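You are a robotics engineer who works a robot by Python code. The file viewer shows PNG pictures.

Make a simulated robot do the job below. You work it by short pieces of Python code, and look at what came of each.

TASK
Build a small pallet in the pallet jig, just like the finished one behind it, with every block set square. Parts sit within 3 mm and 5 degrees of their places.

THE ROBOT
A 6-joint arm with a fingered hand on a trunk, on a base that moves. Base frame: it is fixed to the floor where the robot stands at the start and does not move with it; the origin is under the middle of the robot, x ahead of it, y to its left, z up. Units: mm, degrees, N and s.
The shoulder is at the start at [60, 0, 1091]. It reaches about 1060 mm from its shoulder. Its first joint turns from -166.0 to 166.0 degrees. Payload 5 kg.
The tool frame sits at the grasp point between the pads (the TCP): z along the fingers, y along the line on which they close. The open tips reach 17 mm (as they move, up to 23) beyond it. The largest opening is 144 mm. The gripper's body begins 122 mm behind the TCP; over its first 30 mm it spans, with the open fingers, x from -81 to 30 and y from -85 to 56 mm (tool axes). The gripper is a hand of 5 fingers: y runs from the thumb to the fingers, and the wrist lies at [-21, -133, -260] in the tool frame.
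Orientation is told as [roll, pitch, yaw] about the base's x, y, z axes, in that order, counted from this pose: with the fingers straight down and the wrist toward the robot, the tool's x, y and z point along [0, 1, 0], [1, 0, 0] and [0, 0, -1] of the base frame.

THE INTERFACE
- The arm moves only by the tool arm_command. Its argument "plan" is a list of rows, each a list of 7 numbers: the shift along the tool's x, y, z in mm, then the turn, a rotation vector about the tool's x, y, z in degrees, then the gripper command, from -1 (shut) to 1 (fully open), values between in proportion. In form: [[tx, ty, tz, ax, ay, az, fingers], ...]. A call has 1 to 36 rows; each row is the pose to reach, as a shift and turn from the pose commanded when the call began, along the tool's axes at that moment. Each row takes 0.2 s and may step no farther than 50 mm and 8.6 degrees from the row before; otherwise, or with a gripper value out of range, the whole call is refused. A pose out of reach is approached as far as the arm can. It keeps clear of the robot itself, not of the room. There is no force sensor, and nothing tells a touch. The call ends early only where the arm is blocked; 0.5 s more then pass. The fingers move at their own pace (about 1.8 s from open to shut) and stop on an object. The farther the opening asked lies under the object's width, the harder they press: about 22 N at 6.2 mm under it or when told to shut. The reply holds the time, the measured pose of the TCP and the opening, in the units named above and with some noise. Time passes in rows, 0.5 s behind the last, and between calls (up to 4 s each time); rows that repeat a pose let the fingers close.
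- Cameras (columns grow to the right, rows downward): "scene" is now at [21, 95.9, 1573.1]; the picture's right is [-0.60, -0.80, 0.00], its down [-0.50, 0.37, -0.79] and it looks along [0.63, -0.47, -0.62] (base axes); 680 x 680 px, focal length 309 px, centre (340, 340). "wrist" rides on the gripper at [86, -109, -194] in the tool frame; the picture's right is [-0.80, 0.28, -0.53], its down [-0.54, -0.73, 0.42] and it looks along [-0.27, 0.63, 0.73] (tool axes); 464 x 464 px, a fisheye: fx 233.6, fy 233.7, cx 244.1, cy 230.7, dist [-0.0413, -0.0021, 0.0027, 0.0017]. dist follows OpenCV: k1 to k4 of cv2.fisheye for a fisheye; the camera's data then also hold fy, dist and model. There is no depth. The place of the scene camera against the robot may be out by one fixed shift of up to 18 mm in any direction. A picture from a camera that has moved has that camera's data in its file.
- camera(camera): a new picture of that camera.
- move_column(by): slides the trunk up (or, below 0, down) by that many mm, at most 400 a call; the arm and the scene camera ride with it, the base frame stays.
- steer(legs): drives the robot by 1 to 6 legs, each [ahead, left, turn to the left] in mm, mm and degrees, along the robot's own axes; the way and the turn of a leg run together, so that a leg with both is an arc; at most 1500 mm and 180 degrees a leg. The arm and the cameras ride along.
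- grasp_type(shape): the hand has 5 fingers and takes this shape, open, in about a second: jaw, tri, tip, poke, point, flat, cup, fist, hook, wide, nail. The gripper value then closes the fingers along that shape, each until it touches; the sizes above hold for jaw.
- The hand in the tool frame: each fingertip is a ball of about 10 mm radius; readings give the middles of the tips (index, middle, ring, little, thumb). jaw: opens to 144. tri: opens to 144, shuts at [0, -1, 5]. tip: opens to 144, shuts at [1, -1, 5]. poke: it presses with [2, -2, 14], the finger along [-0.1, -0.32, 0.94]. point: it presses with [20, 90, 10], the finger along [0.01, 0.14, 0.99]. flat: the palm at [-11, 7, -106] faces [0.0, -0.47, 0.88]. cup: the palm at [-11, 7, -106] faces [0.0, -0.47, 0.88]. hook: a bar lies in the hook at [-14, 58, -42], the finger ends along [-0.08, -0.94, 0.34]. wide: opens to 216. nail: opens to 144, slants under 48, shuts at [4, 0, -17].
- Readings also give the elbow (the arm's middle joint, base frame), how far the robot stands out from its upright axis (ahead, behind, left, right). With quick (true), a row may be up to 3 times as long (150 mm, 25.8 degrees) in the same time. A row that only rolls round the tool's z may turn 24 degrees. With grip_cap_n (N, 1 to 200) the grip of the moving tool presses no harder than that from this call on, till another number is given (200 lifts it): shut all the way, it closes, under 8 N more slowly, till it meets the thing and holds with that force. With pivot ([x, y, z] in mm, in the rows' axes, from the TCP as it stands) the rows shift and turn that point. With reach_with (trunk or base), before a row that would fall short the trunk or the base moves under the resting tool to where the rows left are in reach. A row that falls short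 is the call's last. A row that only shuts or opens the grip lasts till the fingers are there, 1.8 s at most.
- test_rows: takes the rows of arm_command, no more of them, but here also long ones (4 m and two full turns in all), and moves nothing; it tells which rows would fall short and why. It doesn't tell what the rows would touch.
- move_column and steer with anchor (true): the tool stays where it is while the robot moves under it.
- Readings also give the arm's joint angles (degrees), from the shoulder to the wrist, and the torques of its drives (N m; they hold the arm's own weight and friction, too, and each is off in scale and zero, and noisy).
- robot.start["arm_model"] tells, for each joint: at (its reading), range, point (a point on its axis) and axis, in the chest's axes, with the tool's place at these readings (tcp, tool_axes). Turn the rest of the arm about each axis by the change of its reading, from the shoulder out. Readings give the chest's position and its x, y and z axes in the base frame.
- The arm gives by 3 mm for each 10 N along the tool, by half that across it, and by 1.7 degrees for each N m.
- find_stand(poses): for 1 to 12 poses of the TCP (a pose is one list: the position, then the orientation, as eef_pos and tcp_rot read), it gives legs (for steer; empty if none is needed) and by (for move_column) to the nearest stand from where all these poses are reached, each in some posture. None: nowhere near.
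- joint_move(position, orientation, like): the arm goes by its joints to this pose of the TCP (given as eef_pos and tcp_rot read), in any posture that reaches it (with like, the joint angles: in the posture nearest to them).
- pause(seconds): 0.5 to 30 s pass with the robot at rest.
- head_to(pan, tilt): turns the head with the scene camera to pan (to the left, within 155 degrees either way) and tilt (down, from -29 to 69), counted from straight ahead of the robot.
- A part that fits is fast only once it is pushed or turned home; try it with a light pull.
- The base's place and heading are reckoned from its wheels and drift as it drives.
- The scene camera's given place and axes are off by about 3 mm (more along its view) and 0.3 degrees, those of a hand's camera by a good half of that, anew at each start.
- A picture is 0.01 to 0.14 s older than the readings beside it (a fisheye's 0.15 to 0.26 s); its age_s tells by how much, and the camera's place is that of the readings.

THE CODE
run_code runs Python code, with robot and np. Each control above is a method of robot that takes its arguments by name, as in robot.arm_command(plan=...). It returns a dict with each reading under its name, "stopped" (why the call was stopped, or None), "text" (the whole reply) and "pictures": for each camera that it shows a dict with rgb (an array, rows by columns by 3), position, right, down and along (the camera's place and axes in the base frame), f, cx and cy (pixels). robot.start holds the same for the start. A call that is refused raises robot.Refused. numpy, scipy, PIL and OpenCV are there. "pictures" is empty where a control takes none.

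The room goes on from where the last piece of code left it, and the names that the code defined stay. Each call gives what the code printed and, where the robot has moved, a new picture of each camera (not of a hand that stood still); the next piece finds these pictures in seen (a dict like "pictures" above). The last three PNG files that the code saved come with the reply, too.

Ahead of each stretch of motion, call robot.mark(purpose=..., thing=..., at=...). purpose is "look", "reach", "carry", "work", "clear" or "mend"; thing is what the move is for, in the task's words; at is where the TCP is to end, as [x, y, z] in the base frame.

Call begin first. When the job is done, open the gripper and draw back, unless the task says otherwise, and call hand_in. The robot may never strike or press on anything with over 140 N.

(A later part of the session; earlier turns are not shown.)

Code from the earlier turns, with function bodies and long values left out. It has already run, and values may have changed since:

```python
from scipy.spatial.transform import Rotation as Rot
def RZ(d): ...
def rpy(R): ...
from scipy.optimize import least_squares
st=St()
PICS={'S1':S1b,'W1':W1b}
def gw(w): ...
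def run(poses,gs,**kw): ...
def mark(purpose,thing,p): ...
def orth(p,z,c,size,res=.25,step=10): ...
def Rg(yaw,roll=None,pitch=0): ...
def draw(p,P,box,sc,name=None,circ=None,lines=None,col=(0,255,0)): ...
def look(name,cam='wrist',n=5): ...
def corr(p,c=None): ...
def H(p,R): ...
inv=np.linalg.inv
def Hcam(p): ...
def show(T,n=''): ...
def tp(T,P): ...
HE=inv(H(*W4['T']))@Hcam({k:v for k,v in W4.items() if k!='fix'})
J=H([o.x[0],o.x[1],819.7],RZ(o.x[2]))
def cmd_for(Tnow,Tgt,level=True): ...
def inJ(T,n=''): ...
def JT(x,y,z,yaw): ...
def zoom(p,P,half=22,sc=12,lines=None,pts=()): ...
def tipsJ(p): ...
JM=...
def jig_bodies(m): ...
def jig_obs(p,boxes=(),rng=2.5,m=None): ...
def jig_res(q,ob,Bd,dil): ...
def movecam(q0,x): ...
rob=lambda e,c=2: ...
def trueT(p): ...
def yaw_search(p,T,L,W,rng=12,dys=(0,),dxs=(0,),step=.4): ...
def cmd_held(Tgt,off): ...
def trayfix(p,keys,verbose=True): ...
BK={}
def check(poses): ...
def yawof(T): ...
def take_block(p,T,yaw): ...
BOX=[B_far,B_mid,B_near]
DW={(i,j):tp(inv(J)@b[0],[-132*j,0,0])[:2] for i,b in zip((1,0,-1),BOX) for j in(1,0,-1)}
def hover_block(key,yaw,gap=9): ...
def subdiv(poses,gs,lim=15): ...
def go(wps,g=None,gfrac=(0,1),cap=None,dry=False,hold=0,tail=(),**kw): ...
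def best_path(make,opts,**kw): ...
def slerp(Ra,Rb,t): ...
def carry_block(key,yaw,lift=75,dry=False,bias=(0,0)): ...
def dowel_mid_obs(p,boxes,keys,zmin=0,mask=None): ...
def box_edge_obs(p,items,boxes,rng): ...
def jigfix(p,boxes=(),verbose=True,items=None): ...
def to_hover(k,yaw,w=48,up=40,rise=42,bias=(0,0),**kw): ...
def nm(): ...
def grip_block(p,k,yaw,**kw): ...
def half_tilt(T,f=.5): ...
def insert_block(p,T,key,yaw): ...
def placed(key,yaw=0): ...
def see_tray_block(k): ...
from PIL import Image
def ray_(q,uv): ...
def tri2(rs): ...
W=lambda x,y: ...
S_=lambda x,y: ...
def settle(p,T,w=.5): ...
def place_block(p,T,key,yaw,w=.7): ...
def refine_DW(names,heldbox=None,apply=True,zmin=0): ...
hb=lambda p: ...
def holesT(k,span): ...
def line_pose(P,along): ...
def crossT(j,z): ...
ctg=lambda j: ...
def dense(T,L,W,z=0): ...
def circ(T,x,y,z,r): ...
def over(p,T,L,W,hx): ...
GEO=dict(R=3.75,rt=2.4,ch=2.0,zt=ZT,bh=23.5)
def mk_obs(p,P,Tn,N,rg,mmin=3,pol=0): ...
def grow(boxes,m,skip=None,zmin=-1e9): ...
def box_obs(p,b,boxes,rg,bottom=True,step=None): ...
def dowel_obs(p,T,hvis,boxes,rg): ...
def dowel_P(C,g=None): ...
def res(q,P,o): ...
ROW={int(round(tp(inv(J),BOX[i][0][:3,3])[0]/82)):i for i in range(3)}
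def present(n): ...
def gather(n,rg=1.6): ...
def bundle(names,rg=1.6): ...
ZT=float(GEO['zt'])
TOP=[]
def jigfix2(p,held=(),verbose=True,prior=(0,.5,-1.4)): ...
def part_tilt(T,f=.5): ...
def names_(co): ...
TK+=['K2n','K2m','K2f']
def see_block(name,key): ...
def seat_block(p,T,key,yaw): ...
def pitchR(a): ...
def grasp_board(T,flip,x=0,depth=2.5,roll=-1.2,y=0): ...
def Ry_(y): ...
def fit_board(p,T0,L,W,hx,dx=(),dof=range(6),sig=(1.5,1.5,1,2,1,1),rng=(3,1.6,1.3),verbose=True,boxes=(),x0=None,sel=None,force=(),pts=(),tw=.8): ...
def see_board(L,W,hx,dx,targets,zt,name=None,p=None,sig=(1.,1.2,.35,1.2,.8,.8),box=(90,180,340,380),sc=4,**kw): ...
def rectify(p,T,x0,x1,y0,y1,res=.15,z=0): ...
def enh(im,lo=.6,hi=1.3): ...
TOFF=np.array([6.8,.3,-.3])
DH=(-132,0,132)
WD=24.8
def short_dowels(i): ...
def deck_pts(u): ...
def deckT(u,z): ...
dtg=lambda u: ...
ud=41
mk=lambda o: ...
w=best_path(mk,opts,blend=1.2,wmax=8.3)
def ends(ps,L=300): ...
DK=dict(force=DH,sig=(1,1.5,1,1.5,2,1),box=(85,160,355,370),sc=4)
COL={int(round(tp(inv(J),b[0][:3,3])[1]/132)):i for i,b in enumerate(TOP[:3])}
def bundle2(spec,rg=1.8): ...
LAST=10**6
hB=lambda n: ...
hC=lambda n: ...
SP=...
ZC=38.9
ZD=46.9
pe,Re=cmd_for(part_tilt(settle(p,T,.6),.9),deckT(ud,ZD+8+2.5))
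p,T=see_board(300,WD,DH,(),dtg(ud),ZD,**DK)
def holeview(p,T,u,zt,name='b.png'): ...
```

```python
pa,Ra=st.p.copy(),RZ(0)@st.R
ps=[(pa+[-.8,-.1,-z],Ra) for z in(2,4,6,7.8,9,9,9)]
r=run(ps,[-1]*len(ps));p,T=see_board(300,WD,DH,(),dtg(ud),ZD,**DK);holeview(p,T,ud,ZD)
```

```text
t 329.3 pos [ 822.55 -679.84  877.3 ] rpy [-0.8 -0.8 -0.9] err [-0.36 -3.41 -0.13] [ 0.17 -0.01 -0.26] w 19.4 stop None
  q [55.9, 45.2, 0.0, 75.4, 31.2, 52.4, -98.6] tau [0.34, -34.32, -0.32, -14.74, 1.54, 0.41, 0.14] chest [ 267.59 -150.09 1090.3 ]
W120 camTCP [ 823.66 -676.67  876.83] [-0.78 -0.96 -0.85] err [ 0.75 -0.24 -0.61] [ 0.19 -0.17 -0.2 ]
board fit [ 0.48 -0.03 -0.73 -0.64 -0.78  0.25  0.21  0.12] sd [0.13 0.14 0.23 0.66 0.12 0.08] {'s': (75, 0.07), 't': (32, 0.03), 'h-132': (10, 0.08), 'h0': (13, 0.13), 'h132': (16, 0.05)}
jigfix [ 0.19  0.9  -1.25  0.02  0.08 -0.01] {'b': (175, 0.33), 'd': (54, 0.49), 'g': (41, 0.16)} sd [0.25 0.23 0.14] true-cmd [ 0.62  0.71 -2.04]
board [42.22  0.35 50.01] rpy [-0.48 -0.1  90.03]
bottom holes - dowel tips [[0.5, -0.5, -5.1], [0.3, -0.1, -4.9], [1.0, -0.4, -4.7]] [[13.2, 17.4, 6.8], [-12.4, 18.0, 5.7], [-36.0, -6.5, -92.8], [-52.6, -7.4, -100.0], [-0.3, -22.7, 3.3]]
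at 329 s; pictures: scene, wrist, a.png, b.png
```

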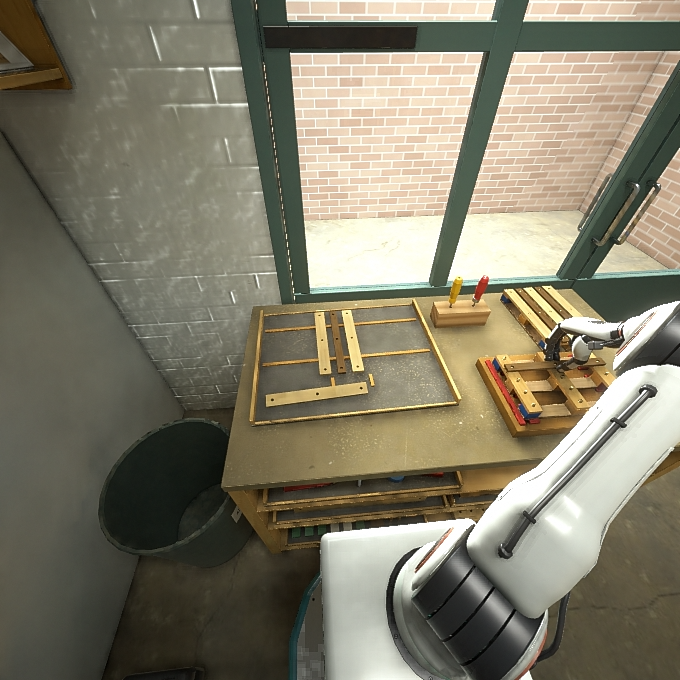

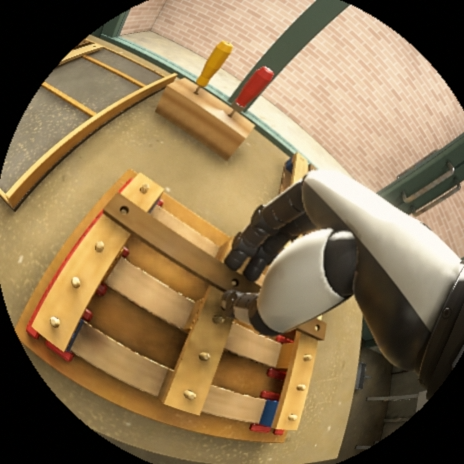

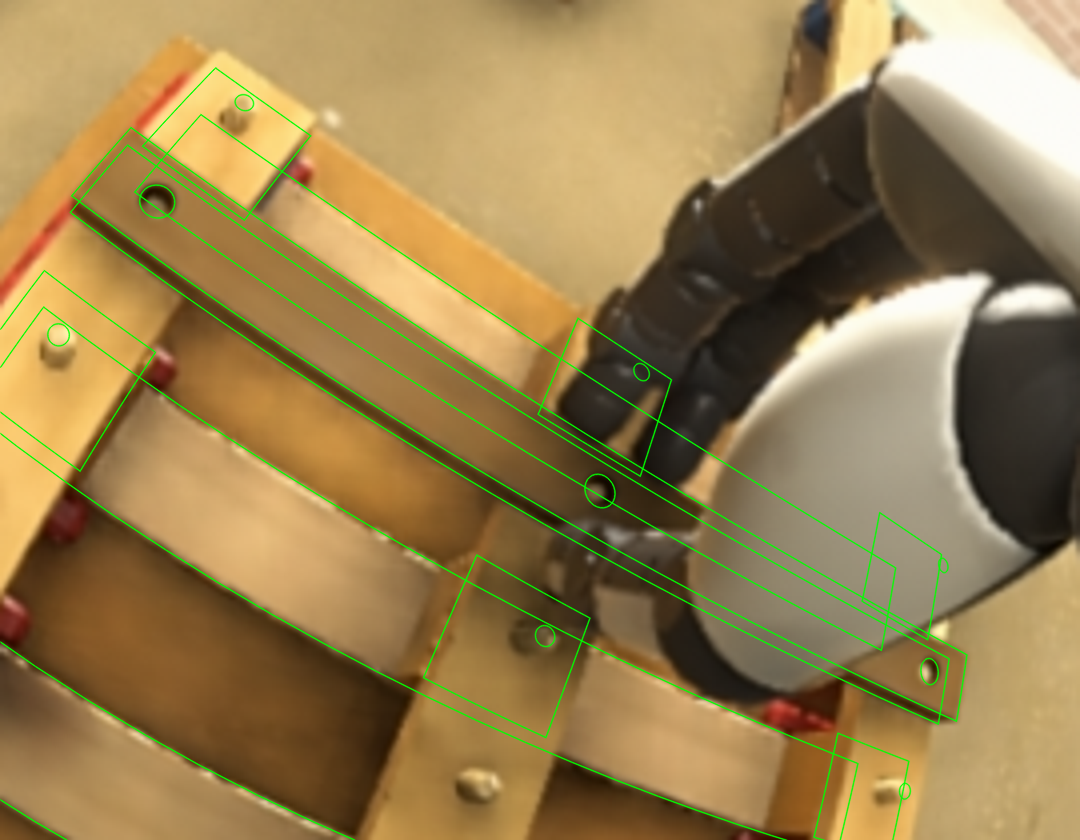

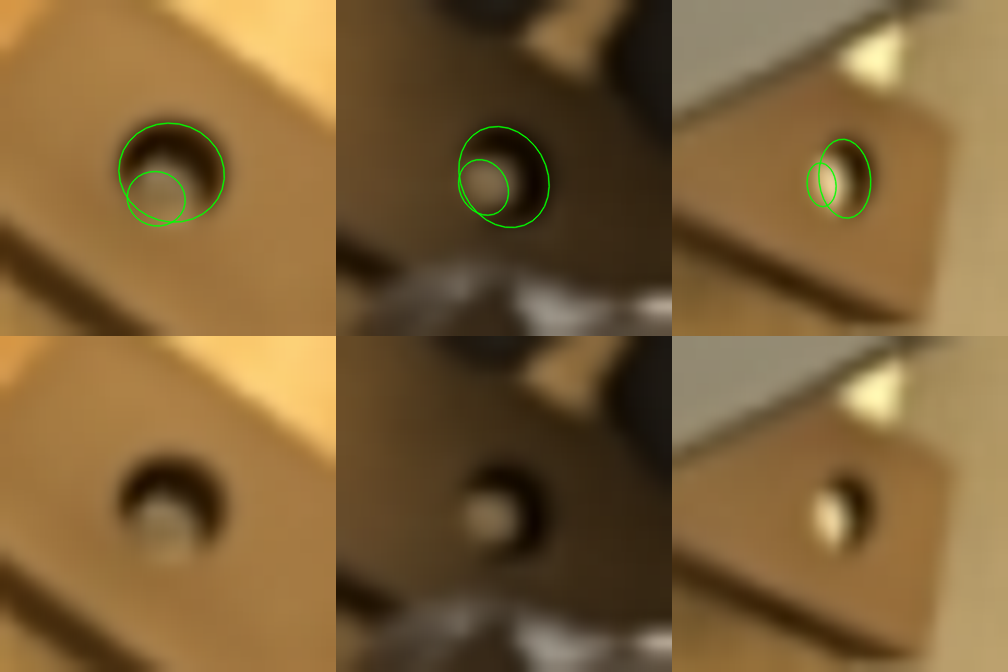

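```python
def let_go(w,up=14):
    pa,Ra=st.p.copy(),st.R.copy();mark('clear',st.thing,pa+[0,0,up])
    return run([(pa,Ra),(pa+[0,0,3],Ra),(pa+[0,0,up*.7],Ra),(pa+[0,0,up],Ra),(pa+[0,0,up],Ra)],[gw(w)]*5)
def see_laid(u,W,**kw):
    p=look(nm());T0=deckT(u,ZD);jigfix2(p,[(T0,300,W,8)])
    T=fit_board(p,T0,300,W,(),sig=(1,1,2,1,1,.5),**kw);inJ(T,'laid');print('heights over the seat',(tp(inv(J)@T,[[x,0,0] for x in DH])[:,2]-ZD).round(1))
    holeview(p,T0,u,ZT if abs(u)!=41 else ZD);draw(p,[],(85,160,355,370),4,'a.png',lines=[dense(T0,300,W)]);return p,T
let_go(29.5);p,T=see_laid(ud,WD)
```

```text
t 331.5 pos [ 823.8 -678.1  889.3] rpy [-0.8 -0.9 -0.9] err [ 0.89 -1.67 -2.13] [ 0.17 -0.11 -0.26] w 29.4 stop None
  q [55.9, 44.2, 0.0, 75.2, 30.3, 53.3, -97.8] tau [0.19, -36.4, -0.49, -15.89, 1.93, 0.33, 0.12] chest [ 267.62 -150.19 1090.2 ]
W121 camTCP [ 824.88 -674.99  890.34] [-0.68 -0.95 -0.76] err [ 1.96  1.45 -1.09] [ 0.29 -0.15 -0.11]
jigfix [-0.17 -0.01 -2.99 -0.02  0.07 -0.07] {'b': (181, 0.27), 'd': (58, 0.38), 'g': (42, 0.17)} sd [0.26 0.24 0.14] true-cmd [ 1.44  1.22 -4.15]
board fit [ 1.12  0.58  1.93  0.74 -0.05 -0.05  0.08  0.  ] sd [0.45 0.33 0.66 0.67 0.36 0.18] {'s': (82, 0.05), 't': (32, 0.09)}
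laid [41.1   1.81 48.83] rpy [ 0.74 -0.05 90.09]
heights over the seat [1.8 1.9 2. ]
at 332 s; pictures: scene, wrist, b.png, a.png
```

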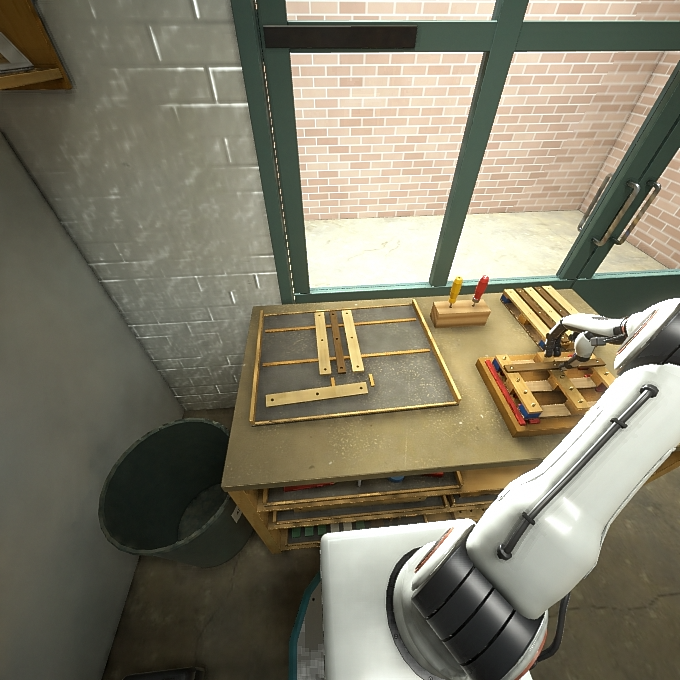

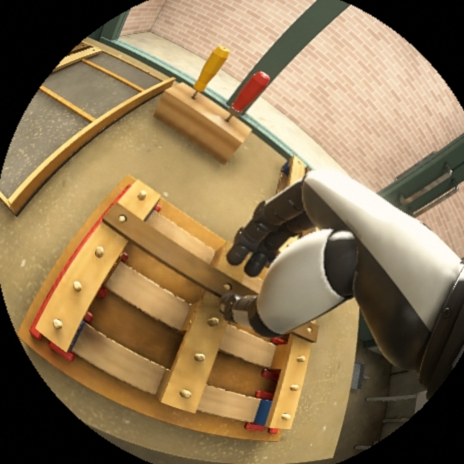

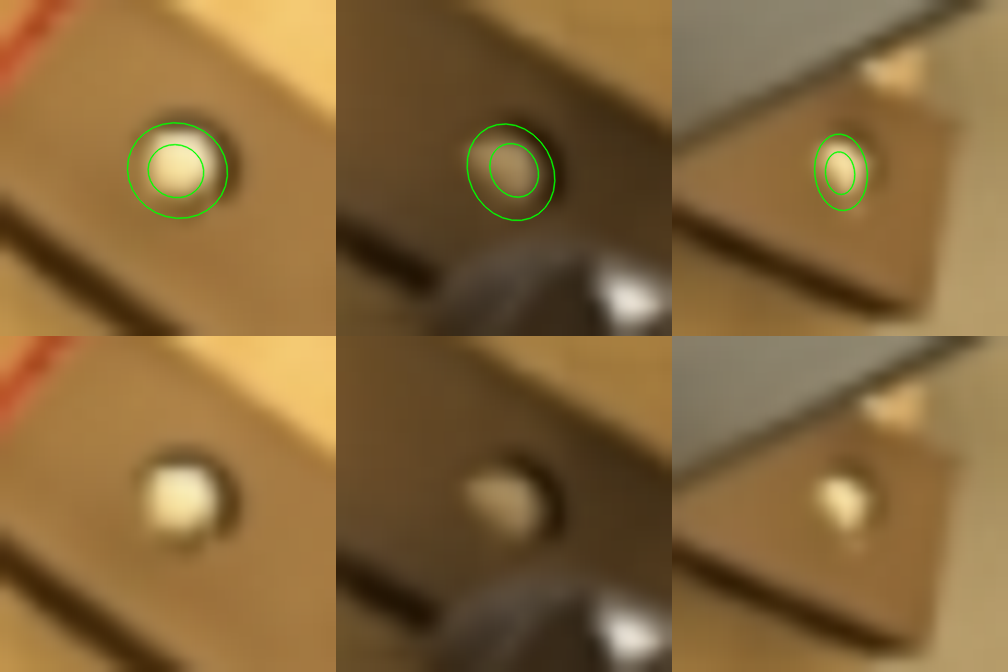

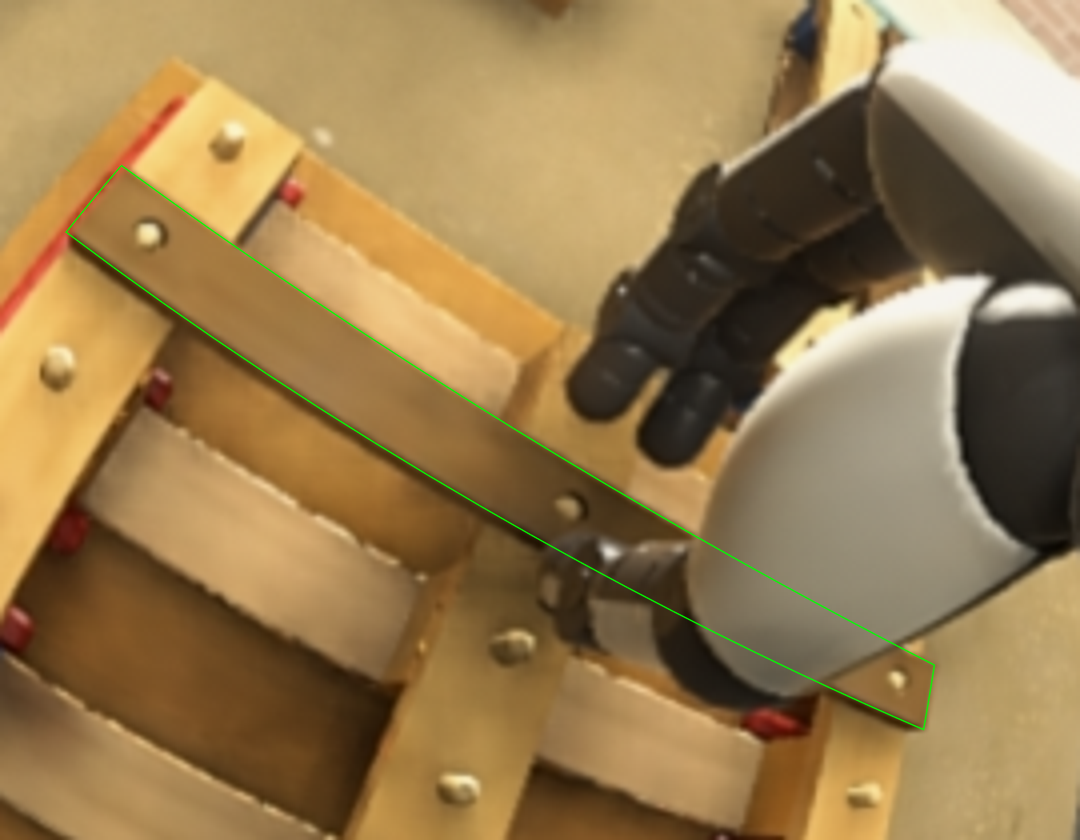

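```python
TOP.append((deckT(41,ZD),300,WD,8));LAST=121;st.thing='light deck board'
for k in('D1','K1','D2'):BK[k]=holesT(k,132);show(BK[k],k)
def hover_gap(k,vgap,w,roll=-2.5,up=28,yaw=None):
    y=yawof(BK[k])+90 if yaw is None else yaw;Re=Rg(y,roll);pe=np.array([BK[k][0,3],vgap,805.])-Re@np.array([0,-(w/2+11.5),4.2])-TOFF;ph=pe+[0,0,up];mark('reach',st.thing,pe)
    mk=lambda o:[(st.p+[0,0,24],st.R),(np.array([o[1],-380,918.]),slerp(st.R,Re,o[0])),(ph+[-18,-28,26],slerp(st.R,Re,.96)),(ph,Re)]
    r=go(best_path(mk,[(f,u) for f in(.3,.45,.6) for u in(880,920)],blend=1.2),blend=1.2,hold=2,g=gw(w),gfrac=(.3,.8))
    p=look(nm());trayfix(p,TK);st.tips=tp(trueT(p),np.array(r['fingertips'])[[0,1,4]]);print(st.tips,r['fingertips'])
    Image.fromarray(orth(p,805,(1060,vgap),(360,220),.35)).save('a.png');return p
TOFF=np.array([4.5,-1.5,1.]);p=hover_gap('D1',-31.5,45)
```

```text
D1 [1059.9    -2.65  805.05] rpy [0.   0.   0.87]
K1 [1060.49  -54.51  805.03] rpy [0.   0.   0.75]
D2 [1061.32 -106.36  805.05] rpy [0.   0.   0.85]
rows 22 ik 0.0 maxstep [4. 6. 9. 2. 4. 5.] min|J5| 53.0 end [  -1.   71.   36.   13.   92. -128.]
t 336.6 pos [1058.13    1.26  840.4 ] rpy [ 0.1 -2.5 90.8] err [ 3.24 -2.53  2.72] [-0.    0.1  -0.06] w 44.8 stop None
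  q [-1.1, 71.1, 0.0, 34.4, 12.6, 93.5, -128.3] tau [0.24, -40.81, -0.88, -16.54, 2.66, 1.53, 0.06] chest [ 267.93 -148.11 1090.4 ]
W122 camTCP [1059.5     1.54  839.54] [ 0.08 -2.58 90.72] err [ 4.61 -2.24  1.86] [ 0.07  0.08 -0.14]
fix [-0.57  1.4  -0.34 -0.01 -0.02  0.02] res px [0.25 0.11 0.3  0.42 0.26 0.05 0.29 0.18 0.31]
['D3m', 'D3l', 'D1n', 'K1n', 'D2n', 'K1m', 'D2m', 'K1f', 'D2f'] true-cmd [ 4.09 -0.86  1.55]
[[1046.75   36.38  834.95]
 [1071.37   35.28  835.56]
 [1059.52  -30.87  833.91]] [[11.8, 33.4, 5.8], [-12.8, 32.0, 5.1], [-34.7, -9.7, -79.2], [-50.6, -11.0, -87.7], [-0.1, -34.0, 3.8]]
at 337 s; pictures: scene, wrist, a.png
```

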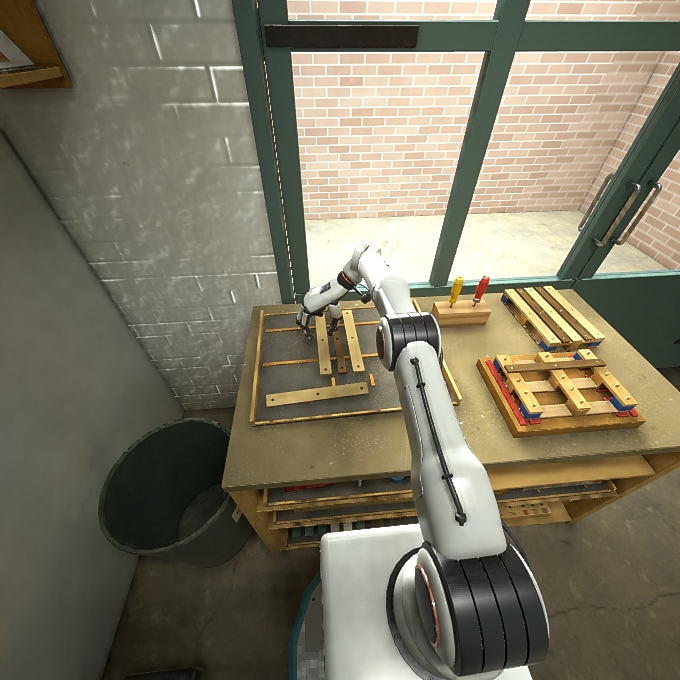

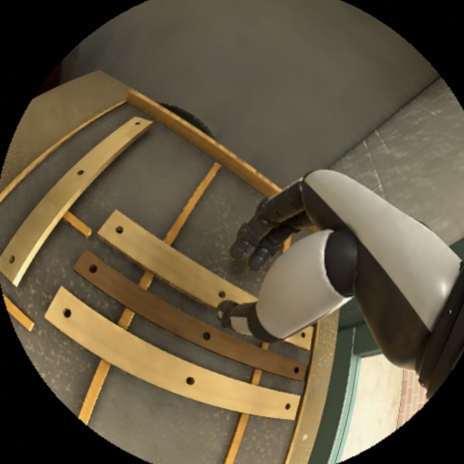

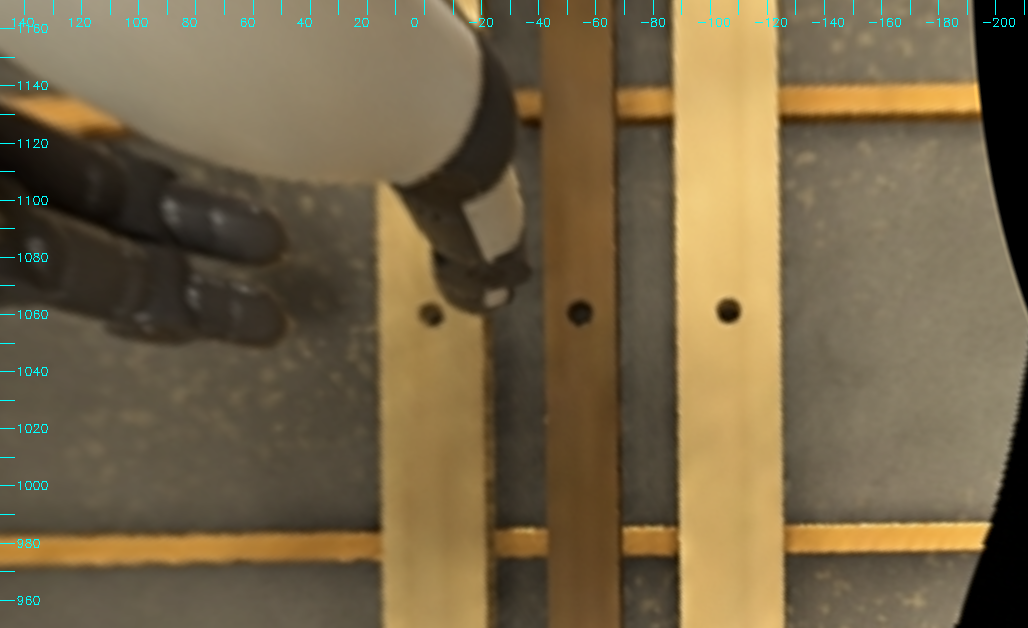

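```python
def sweep_down(push,back,zt=805.7,h=6.5,du=0):
    pa,Ra=st.p.copy(),st.R.copy();d1=805+h-st.tips[2,2]-.7;d2=zt-st.tips[2,2]-.5
    seq=[(0,d1*.35),(0,d1*.75),(0,d1),(push*.35,d1),(push*.8,d1),(push,d1),(push*.5+back*.5,d1-1),(back,d1*.3+d2*.7),(back,d2),(back,d2),(back,d2)]
    ps=[(pa+[du,dv,dz],Ra) for dv,dz in seq];assert check(ps);r=run(ps,[st.g]*len(ps))
    p=look(nm());trayfix(p,TK);st.tips=tp(trueT(p),np.array(r['fingertips'])[[0,1,4]]);print(st.tips);return p
for s_ in 'nmf':TK.remove('D1'+s_)
p=sweep_down(9.5,5,du=.3)
Image.fromarray(orth(p,805,(1040,0),(260,160),.3)).save('a.png')
T=BK['D1']@H([0,9,0],RZ(180));T=yaw_search(p,T,300,36,rng=5,dys=np.arange(-6,6.1,1));T=fit_board(p,T,300,36,DH,dof=(0,1,5),sig=(3,3,1,1,1,2),force=(0,132));show(T,'D1')
draw(p,[],(85,160,355,370),4,'b.png',lines=[dense(T,300,36)]+[circ(T,x,0,0,4.5) for x in DH]);
```

```text
rows 11 ik 0.0 maxstep [0. 1. 1. 1. 2. 0.] min|J5| 90.0 end [  -2.   73.   35.   14.   90. -129.]
t 338.9 pos [1059.77    6.87  810.4 ] rpy [ 0.2 -2.5 90.7] err [ 4.57 -1.91  1.43] [-0.    0.2  -0.16] w 45.0 stop None
  q [-1.4, 73.9, 0.0, 33.5, 13.7, 91.4, -128.4] tau [0.21, -41.98, -0.28, -14.91, 2.54, 1.23, 0.13] chest [ 267.99 -147.98 1090.4 ]
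W123 camTCP [1058.29    6.72  810.66] [ 0.09 -2.5  90.75] err [ 3.1  -2.06  1.69] [-0.    0.09 -0.12]
fix [ 1.29 -0.51 -0.87  0.01  0.   -0.02] res px [0.31 0.21 0.23 0.1  0.38 0.38 0.11 0.33]
['D3m', 'D3l', 'K1n', 'D2n', 'K1m', 'D2m', 'K1f', 'D2f'] true-cmd [ 4.43 -2.56  0.85]
[[1047.39   39.69  805.51]
 [1072.01   38.57  806.1 ]
 [1060.14  -27.58  804.53]]
search [6.43 0.6  0.   1.  ]
board fit [-0.28  0.47 -0.21  0.23 -0.27] sd [0.08 0.1  0.06] {'s': (69, 0.08), 't': (35, 0.05), 'h0': (16, 0.09), 'h132': (16, 0.08)}
D1 [1060.08    4.88  805.05] rpy [   0.      0.   -178.75]
at 339 s; pictures: scene, wrist, a.png, b.png
```

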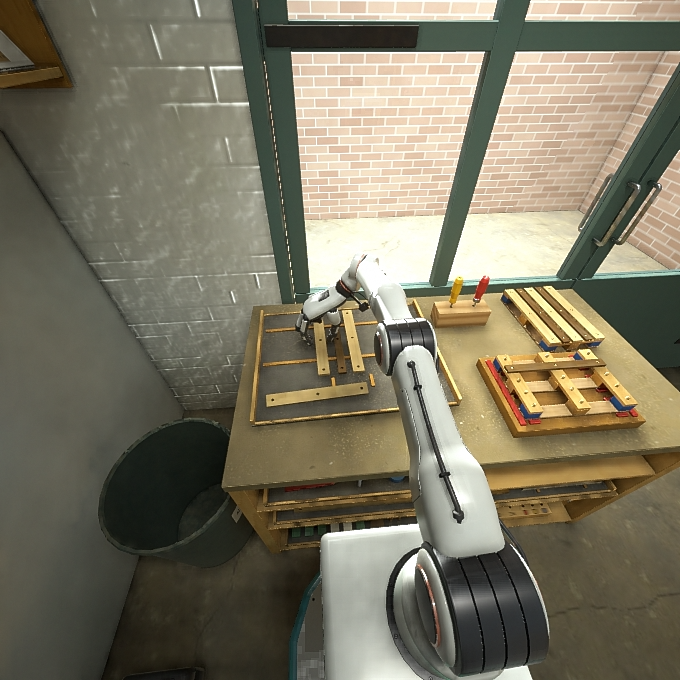

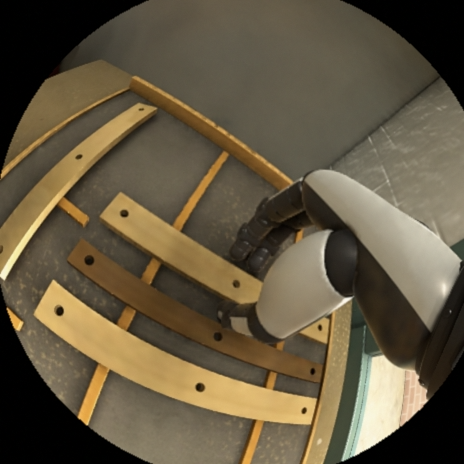

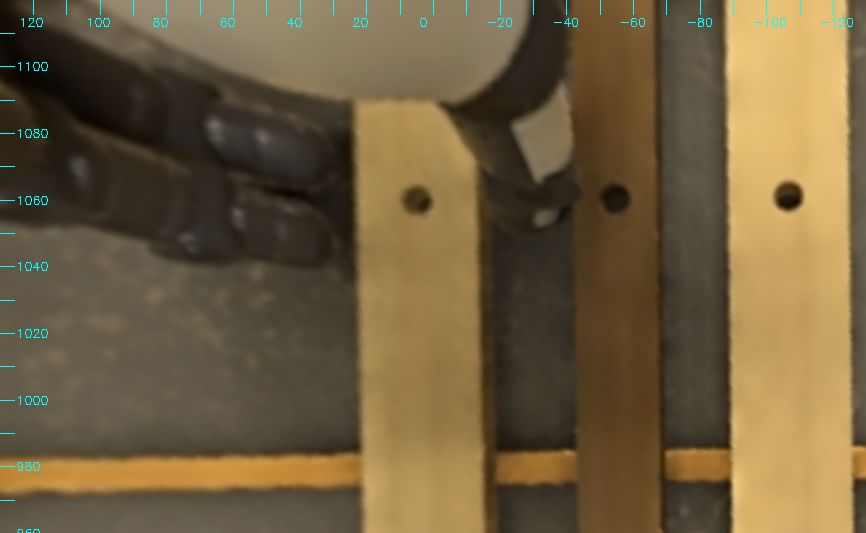

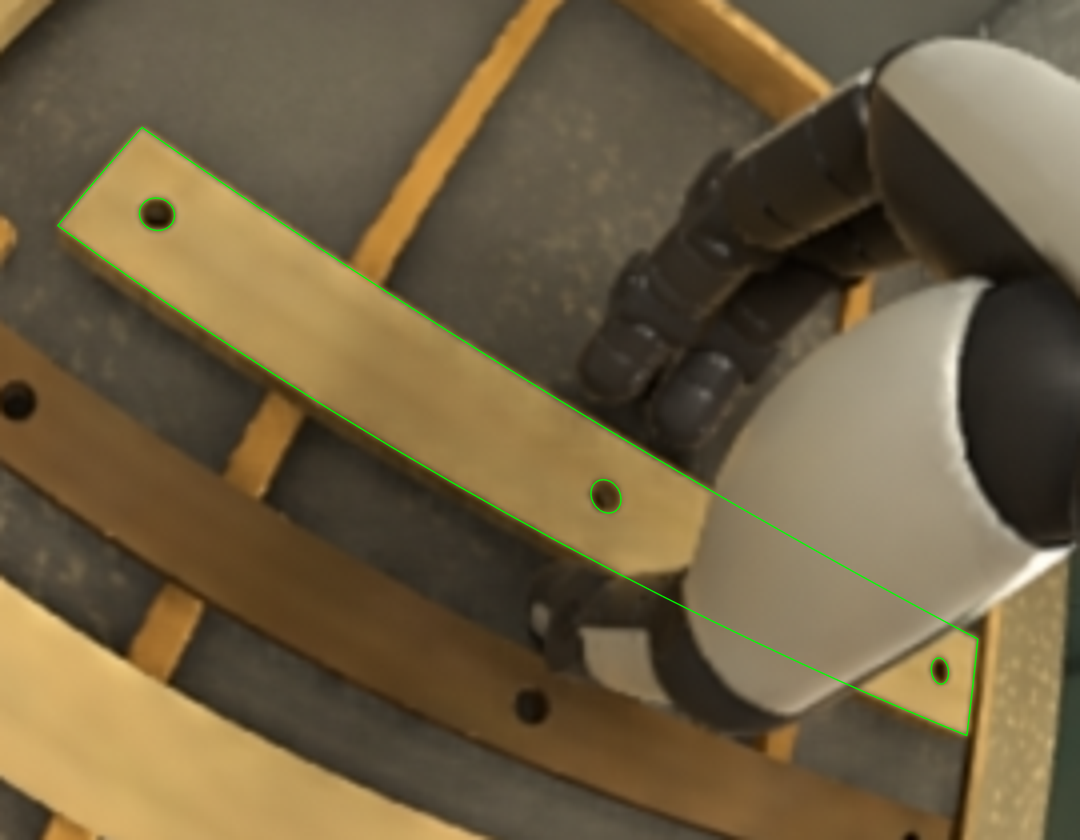

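```python
def grip_deck(T,W,cap=14):
    r=run([(st.p,st.R)],[-1],grip_cap_n=cap);print(r['fingertips']);q=look(nm());trayfix(q,TK);print(tp(trueT(q),np.array(r['fingertips'])[[0,1,4]]))
    T=fit_board(q,T,300,W,DH,dof=(0,1,5),sig=(3,3,1,1,1,2),force=DH);st.held=inv(Hcam(q))@T;st.held0=st.held.copy();show(HE@st.held,'in tool')
    draw(q,[],(85,160,355,370),4,'b.png',lines=[dense(T,300,W)]+[circ(T,x,0,0,4.5) for x in DH]);return q,T
def rollX(a): return Rot.from_euler('x',a,degrees=True).as_matrix()
def deck_target(u,gap,roll=0,pitch=0):
    """board pose with the middle of its bottom hole 'gap' over the deck's top plane; roll>0 lifts the finger side"""
    T=deckT(u,ZD+gap);return T@H([0,0,0],pitchR(pitch)@rollX(-roll))@H([0,0,7],np.eye(3))
def carry_deck(u,roll,gap=13,dry=False):
    pe,Re=cmd_held(deck_target(u,gap,roll),-np.array([.3,1.2,-2.8]));print(pe,rpy(Re))
    mk=lambda o:[(st.p+[0,0,16],st.R),(st.p+[-5,-8,62],slerp(st.R,Re,.02)),(np.array([o[1],-330,920.]),slerp(st.R,Re,o[0])),(pe+[8,26,18],slerp(st.R,Re,.98)),(pe,Re)]
    w=best_path(mk,[(f,a) for f in(.3,.45,.6) for a in(880,910)],blend=1.2);ps=go(w,blend=1.2,hold=3,dry=True);ends(ps)
    if dry:return
    mark('carry',st.thing,pe-[0,0,gap]);return go(w,blend=1.2,hold=3)
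q,T=grip_deck(T,36);ud=0;carry_deck(ud,8,dry=True)
```

```text
t 340.0 pos [1059.95    6.62  810.1 ] rpy [ 0.1 -2.5 90.7] err [ 4.76 -2.16  1.13] [-0.    0.1  -0.16] w 32.3 stop None
  q [-1.4, 74.0, 0.0, 33.4, 13.7, 91.4, -128.4] tau [0.21, -41.45, -0.1, -16.15, 2.52, 1.29, 0.12] chest [ 267.93 -148.11 1090.4 ]
[[12.1, 25.3, 4.7], [-12.0, 26.7, 5.0], [-35.9, -10.0, -81.6], [-50.8, -11.2, -91.2], [-0.3, -27.2, 3.9]]
W124 camTCP [1058.45    6.46  810.31] [ 0.07 -2.5  90.75] err [ 3.25 -2.32  1.34] [ 0.    0.07 -0.12]
fix [ 1.34 -0.03 -0.04 -0.01  0.01  0.  ] res px [0.35 0.1  0.28 0.1  0.2  0.22 0.21 0.28]
['D3m', 'D3l', 'K1n', 'D2n', 'K1m', 'D2m', 'K1f', 'D2f'] true-cmd [ 4.55 -2.37  1.28]
[[1047.3    31.73  806.68]
 [1071.38   33.46  806.4 ]
 [1060.39  -20.58  805.17]]
board fit [ 0.06 -1.78  0.38  0.23 -0.28] sd [0.08 0.07 0.04] {'s': (73, 0.09), 't': (34, 0.1), 'h-132': (16, 0.14), 'h0': (16, 0.09), 'h132': (16, 0.08)}
in tool [-0.25  0.01  5.21] rpy [-177.5    -0.05   -0.88]
[ 779.2  -674.84  894.45] [  0.21 -10.5   -1.83]
rows 24 ik 0.0 maxstep [ 4.  8. 12.  3.  5.  3.] min|J5| 55.0 end [  63.   39.   87.   48.   55. -119.]
nearest to screwdrivers 120.0 max u 1205.0
at 340 s; pictures: scene, wrist, b.png
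```

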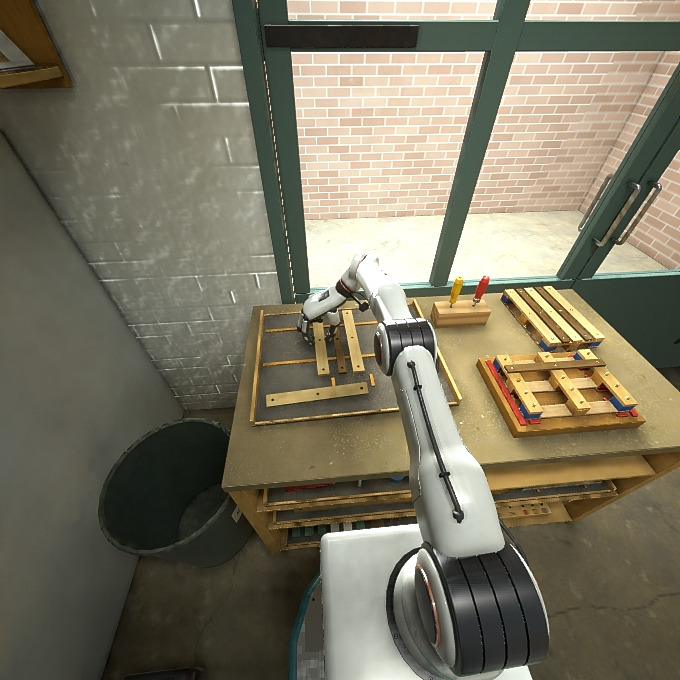

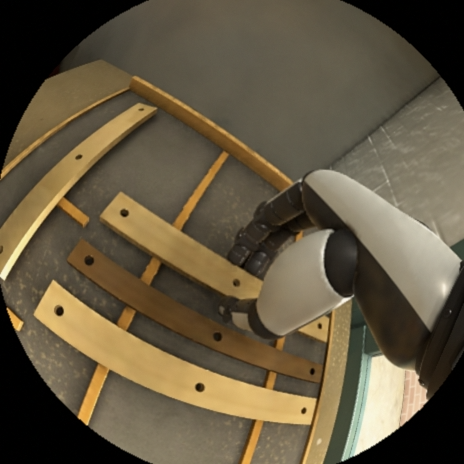

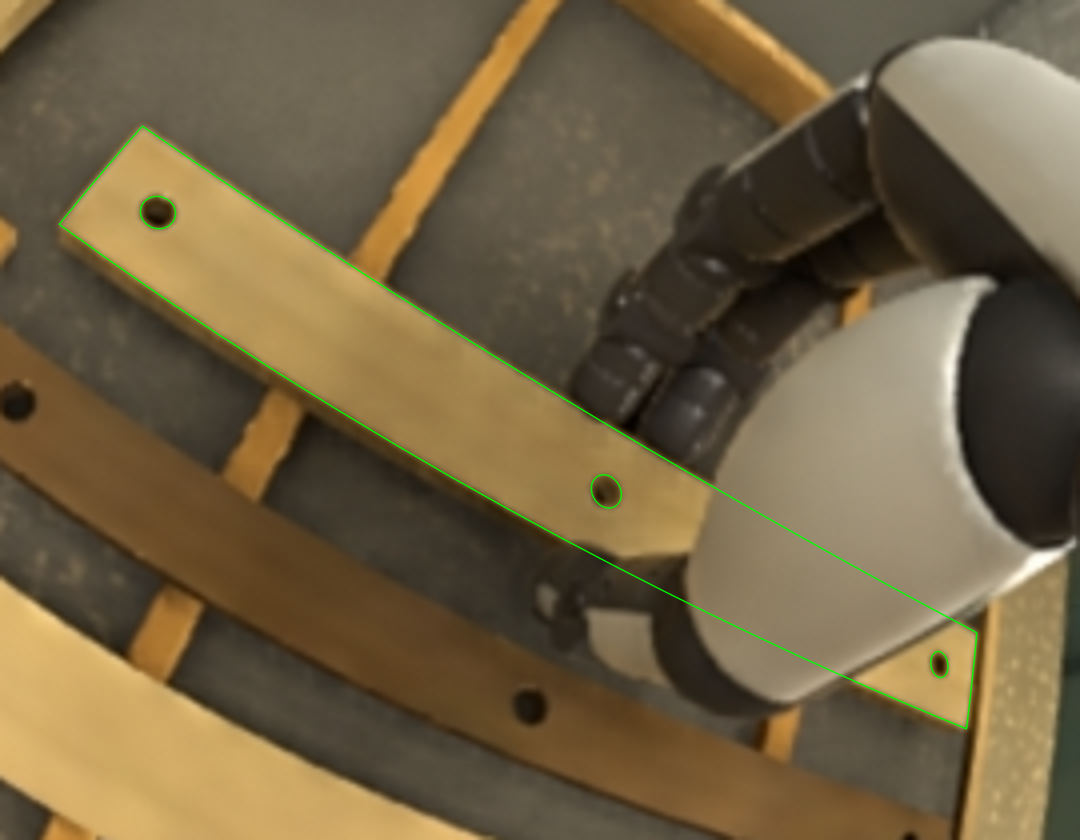

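```python
carry_deck(ud,8);p,T=see_board(300,36,DH,(),dtg(ud),ZT,**DK);print(tipsJ(p))
```

```text
[ 779.2  -674.84  894.45] [  0.21 -10.5   -1.83]
rows 24 ik 0.0 maxstep [ 4.  8. 12.  3.  5.  3.] min|J5| 55.0 end [  63.   39.   87.   48.   55. -119.]
nearest to screwdrivers 120.0 max u 1205.0
rows 24 ik 0.0 maxstep [ 4.  8. 12.  3.  5.  3.] min|J5| 55.0 end [  63.   39.   87.   48.   55. -119.]
t 345.8 pos [ 777.29 -677.39  893.2 ] rpy [  0.5 -10.3  -2.1] err [-1.91 -2.55 -1.25] [ 0.29  0.19 -0.22] w 31.2 stop None
  q [62.7, 39.6, 0.0, 87.0, 48.0, 54.8, -118.3] tau [0.45, -34.91, -0.22, -15.18, 2.2, 1.21, 0.09] chest [ 268.41 -149.01 1089.7 ]
W125 camTCP [ 779.01 -675.29  891.98] [  0.4  -10.38  -1.93] err [-0.19 -0.45 -2.46] [ 0.19  0.11 -0.07]
board fit [-0.05 -1.04  0.06  0.34  0.34 -0.92  0.27 -0.29] sd [0.12 0.13 0.2  0.47 0.11 0.07] {'s': (76, 0.12), 't': (35, 0.06), 'h-132': (16, 0.1), 'h0': (16, 0.1), 'h132': (16, 0.06)}
jigfix [ 0.14  1.36 -1.87 -0.    0.05 -0.11] {'b': (160, 0.26), 'd': (37, 0.3), 'g': (37, 0.21)} sd [0.24 0.27 0.2 ] true-cmd [-0.37  0.63 -4.44]
board [-0.08 -0.29 65.39] rpy [-7.5   0.03 88.82]
bottom holes - dowel tips [[-2.2, -0.6, 9.0], [0.4, -0.6, 8.9], [3.0, -0.7, 8.8]] [[11.3, 24.5, 6.2], [-12.5, 25.4, 4.8], [-35.9, -6.6, -93.1], [-53.3, -7.8, -100.5], [0.5, -26.7, 4.5]]
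[[ 23.37  10.84  68.68]
 [ 23.56 -12.98  70.06]
 [-27.49   1.05  61.1 ]]
at 346 s; pictures: scene, wrist, a.png
```

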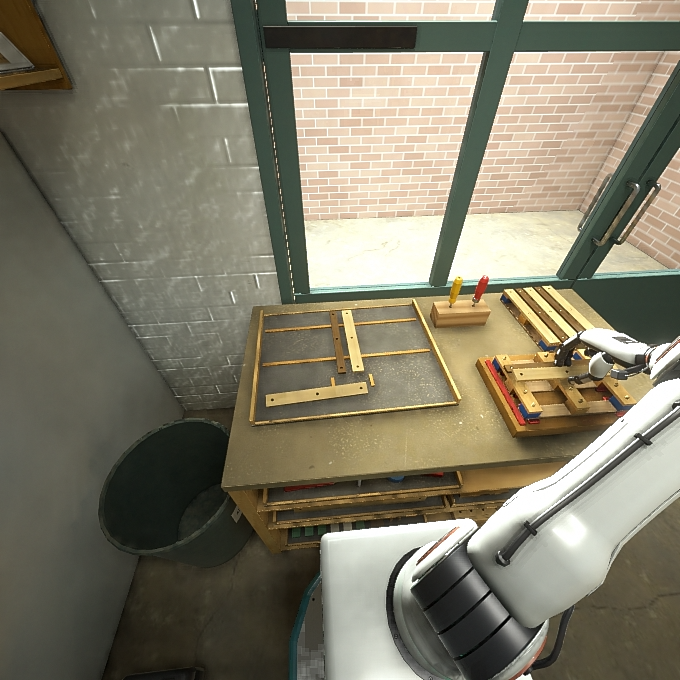

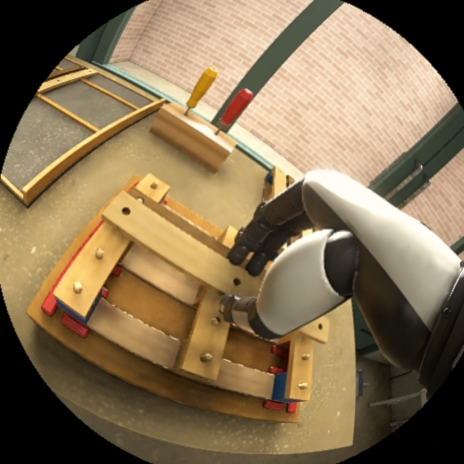

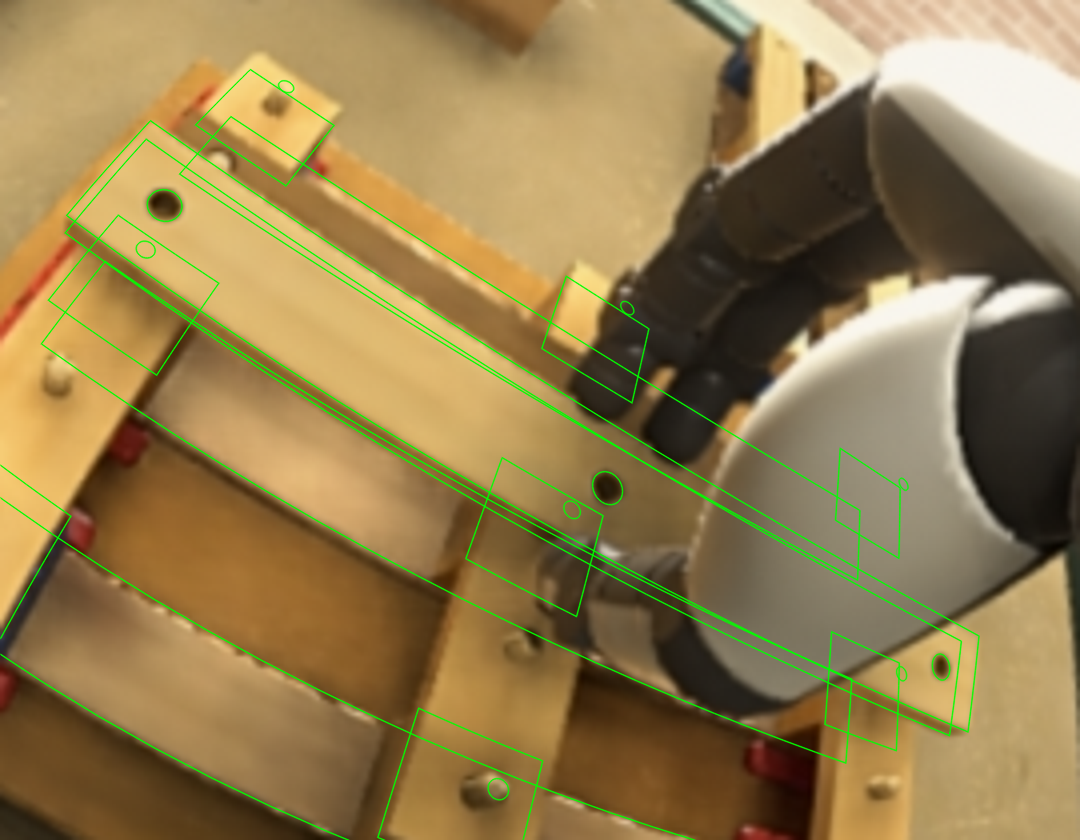

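```python
JM0=np.array([0,1.0]);rl=6.5
pe,Re=cmd_for(settle(p,T,.6),deck_target(ud,ZT-ZD+1+1.2,rl));print(pe-st.p,rpy(Re))
go([(pe,Re)],vmax=4,ease=False,hold=3)
p,T=see_board(300,36,DH,(),dtg(ud),ZT,**DK);print(tipsJ(p));holeview(p,T,ud,ZT)
```

```text
[-0.2   0.36 -7.66] [ 0.24 -9.5  -0.7 ]
rows 5 ik 0.0 maxstep [0. 1. 1. 1. 0. 0.] min|J5| 55.0 end [  63.   40.   86.   47.   55. -118.]
t 346.9 pos [ 778.62 -675.94  884.6 ] rpy [ 0.4 -9.9 -1.1] err [-0.37 -1.46 -2.19] [ 0.15 -0.4  -0.38] w 31.2 stop None
  q [62.6, 40.7, 0.0, 86.0, 46.9, 55.4, -118.6] tau [0.12, -34.79, -0.33, -15.4, 2.26, 1.26, 0.11] chest [ 268.41 -149.01 1089.7 ]
W126 camTCP [ 778.72 -676.23  885.63] [ 0.68 -9.83 -1.03] err [-0.28 -1.74 -1.16] [ 0.43 -0.34 -0.26]
board fit [-0.06 -0.99  0.22  0.59  0.32 -0.9   0.25 -0.28] sd [0.13 0.13 0.2  0.47 0.11 0.08] {'s': (73, 0.11), 't': (35, 0.05), 'h-132': (16, 0.09), 'h0': (16, 0.16), 'h132': (16, 0.08)}
jigfix [ 0.24  2.26 -2.82 -0.11  0.04 -0.05] {'b': (157, 0.27), 'd': (37, 0.36), 'g': (24, 0.39)} sd [0.24 0.26 0.21] true-cmd [-0.26  0.06 -3.93]
board [-0.28 -0.47 58.38] rpy [-6.71 -0.15 89.86]
bottom holes - dowel tips [[-0.1, -0.8, 1.5], [0.1, -0.8, 1.9], [0.4, -0.8, 2.2]] [[11.3, 24.5, 6.2], [-12.5, 25.4, 4.8], [-35.9, -6.6, -93.1], [-53.3, -7.8, -100.5], [0.5, -26.7, 4.5]]
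[[ 23.07  11.07  61.33]
 [ 23.69 -12.74  62.63]
 [-27.68   0.4   54.19]]
at 347 s; pictures: scene, wrist, a.png, b.png
```

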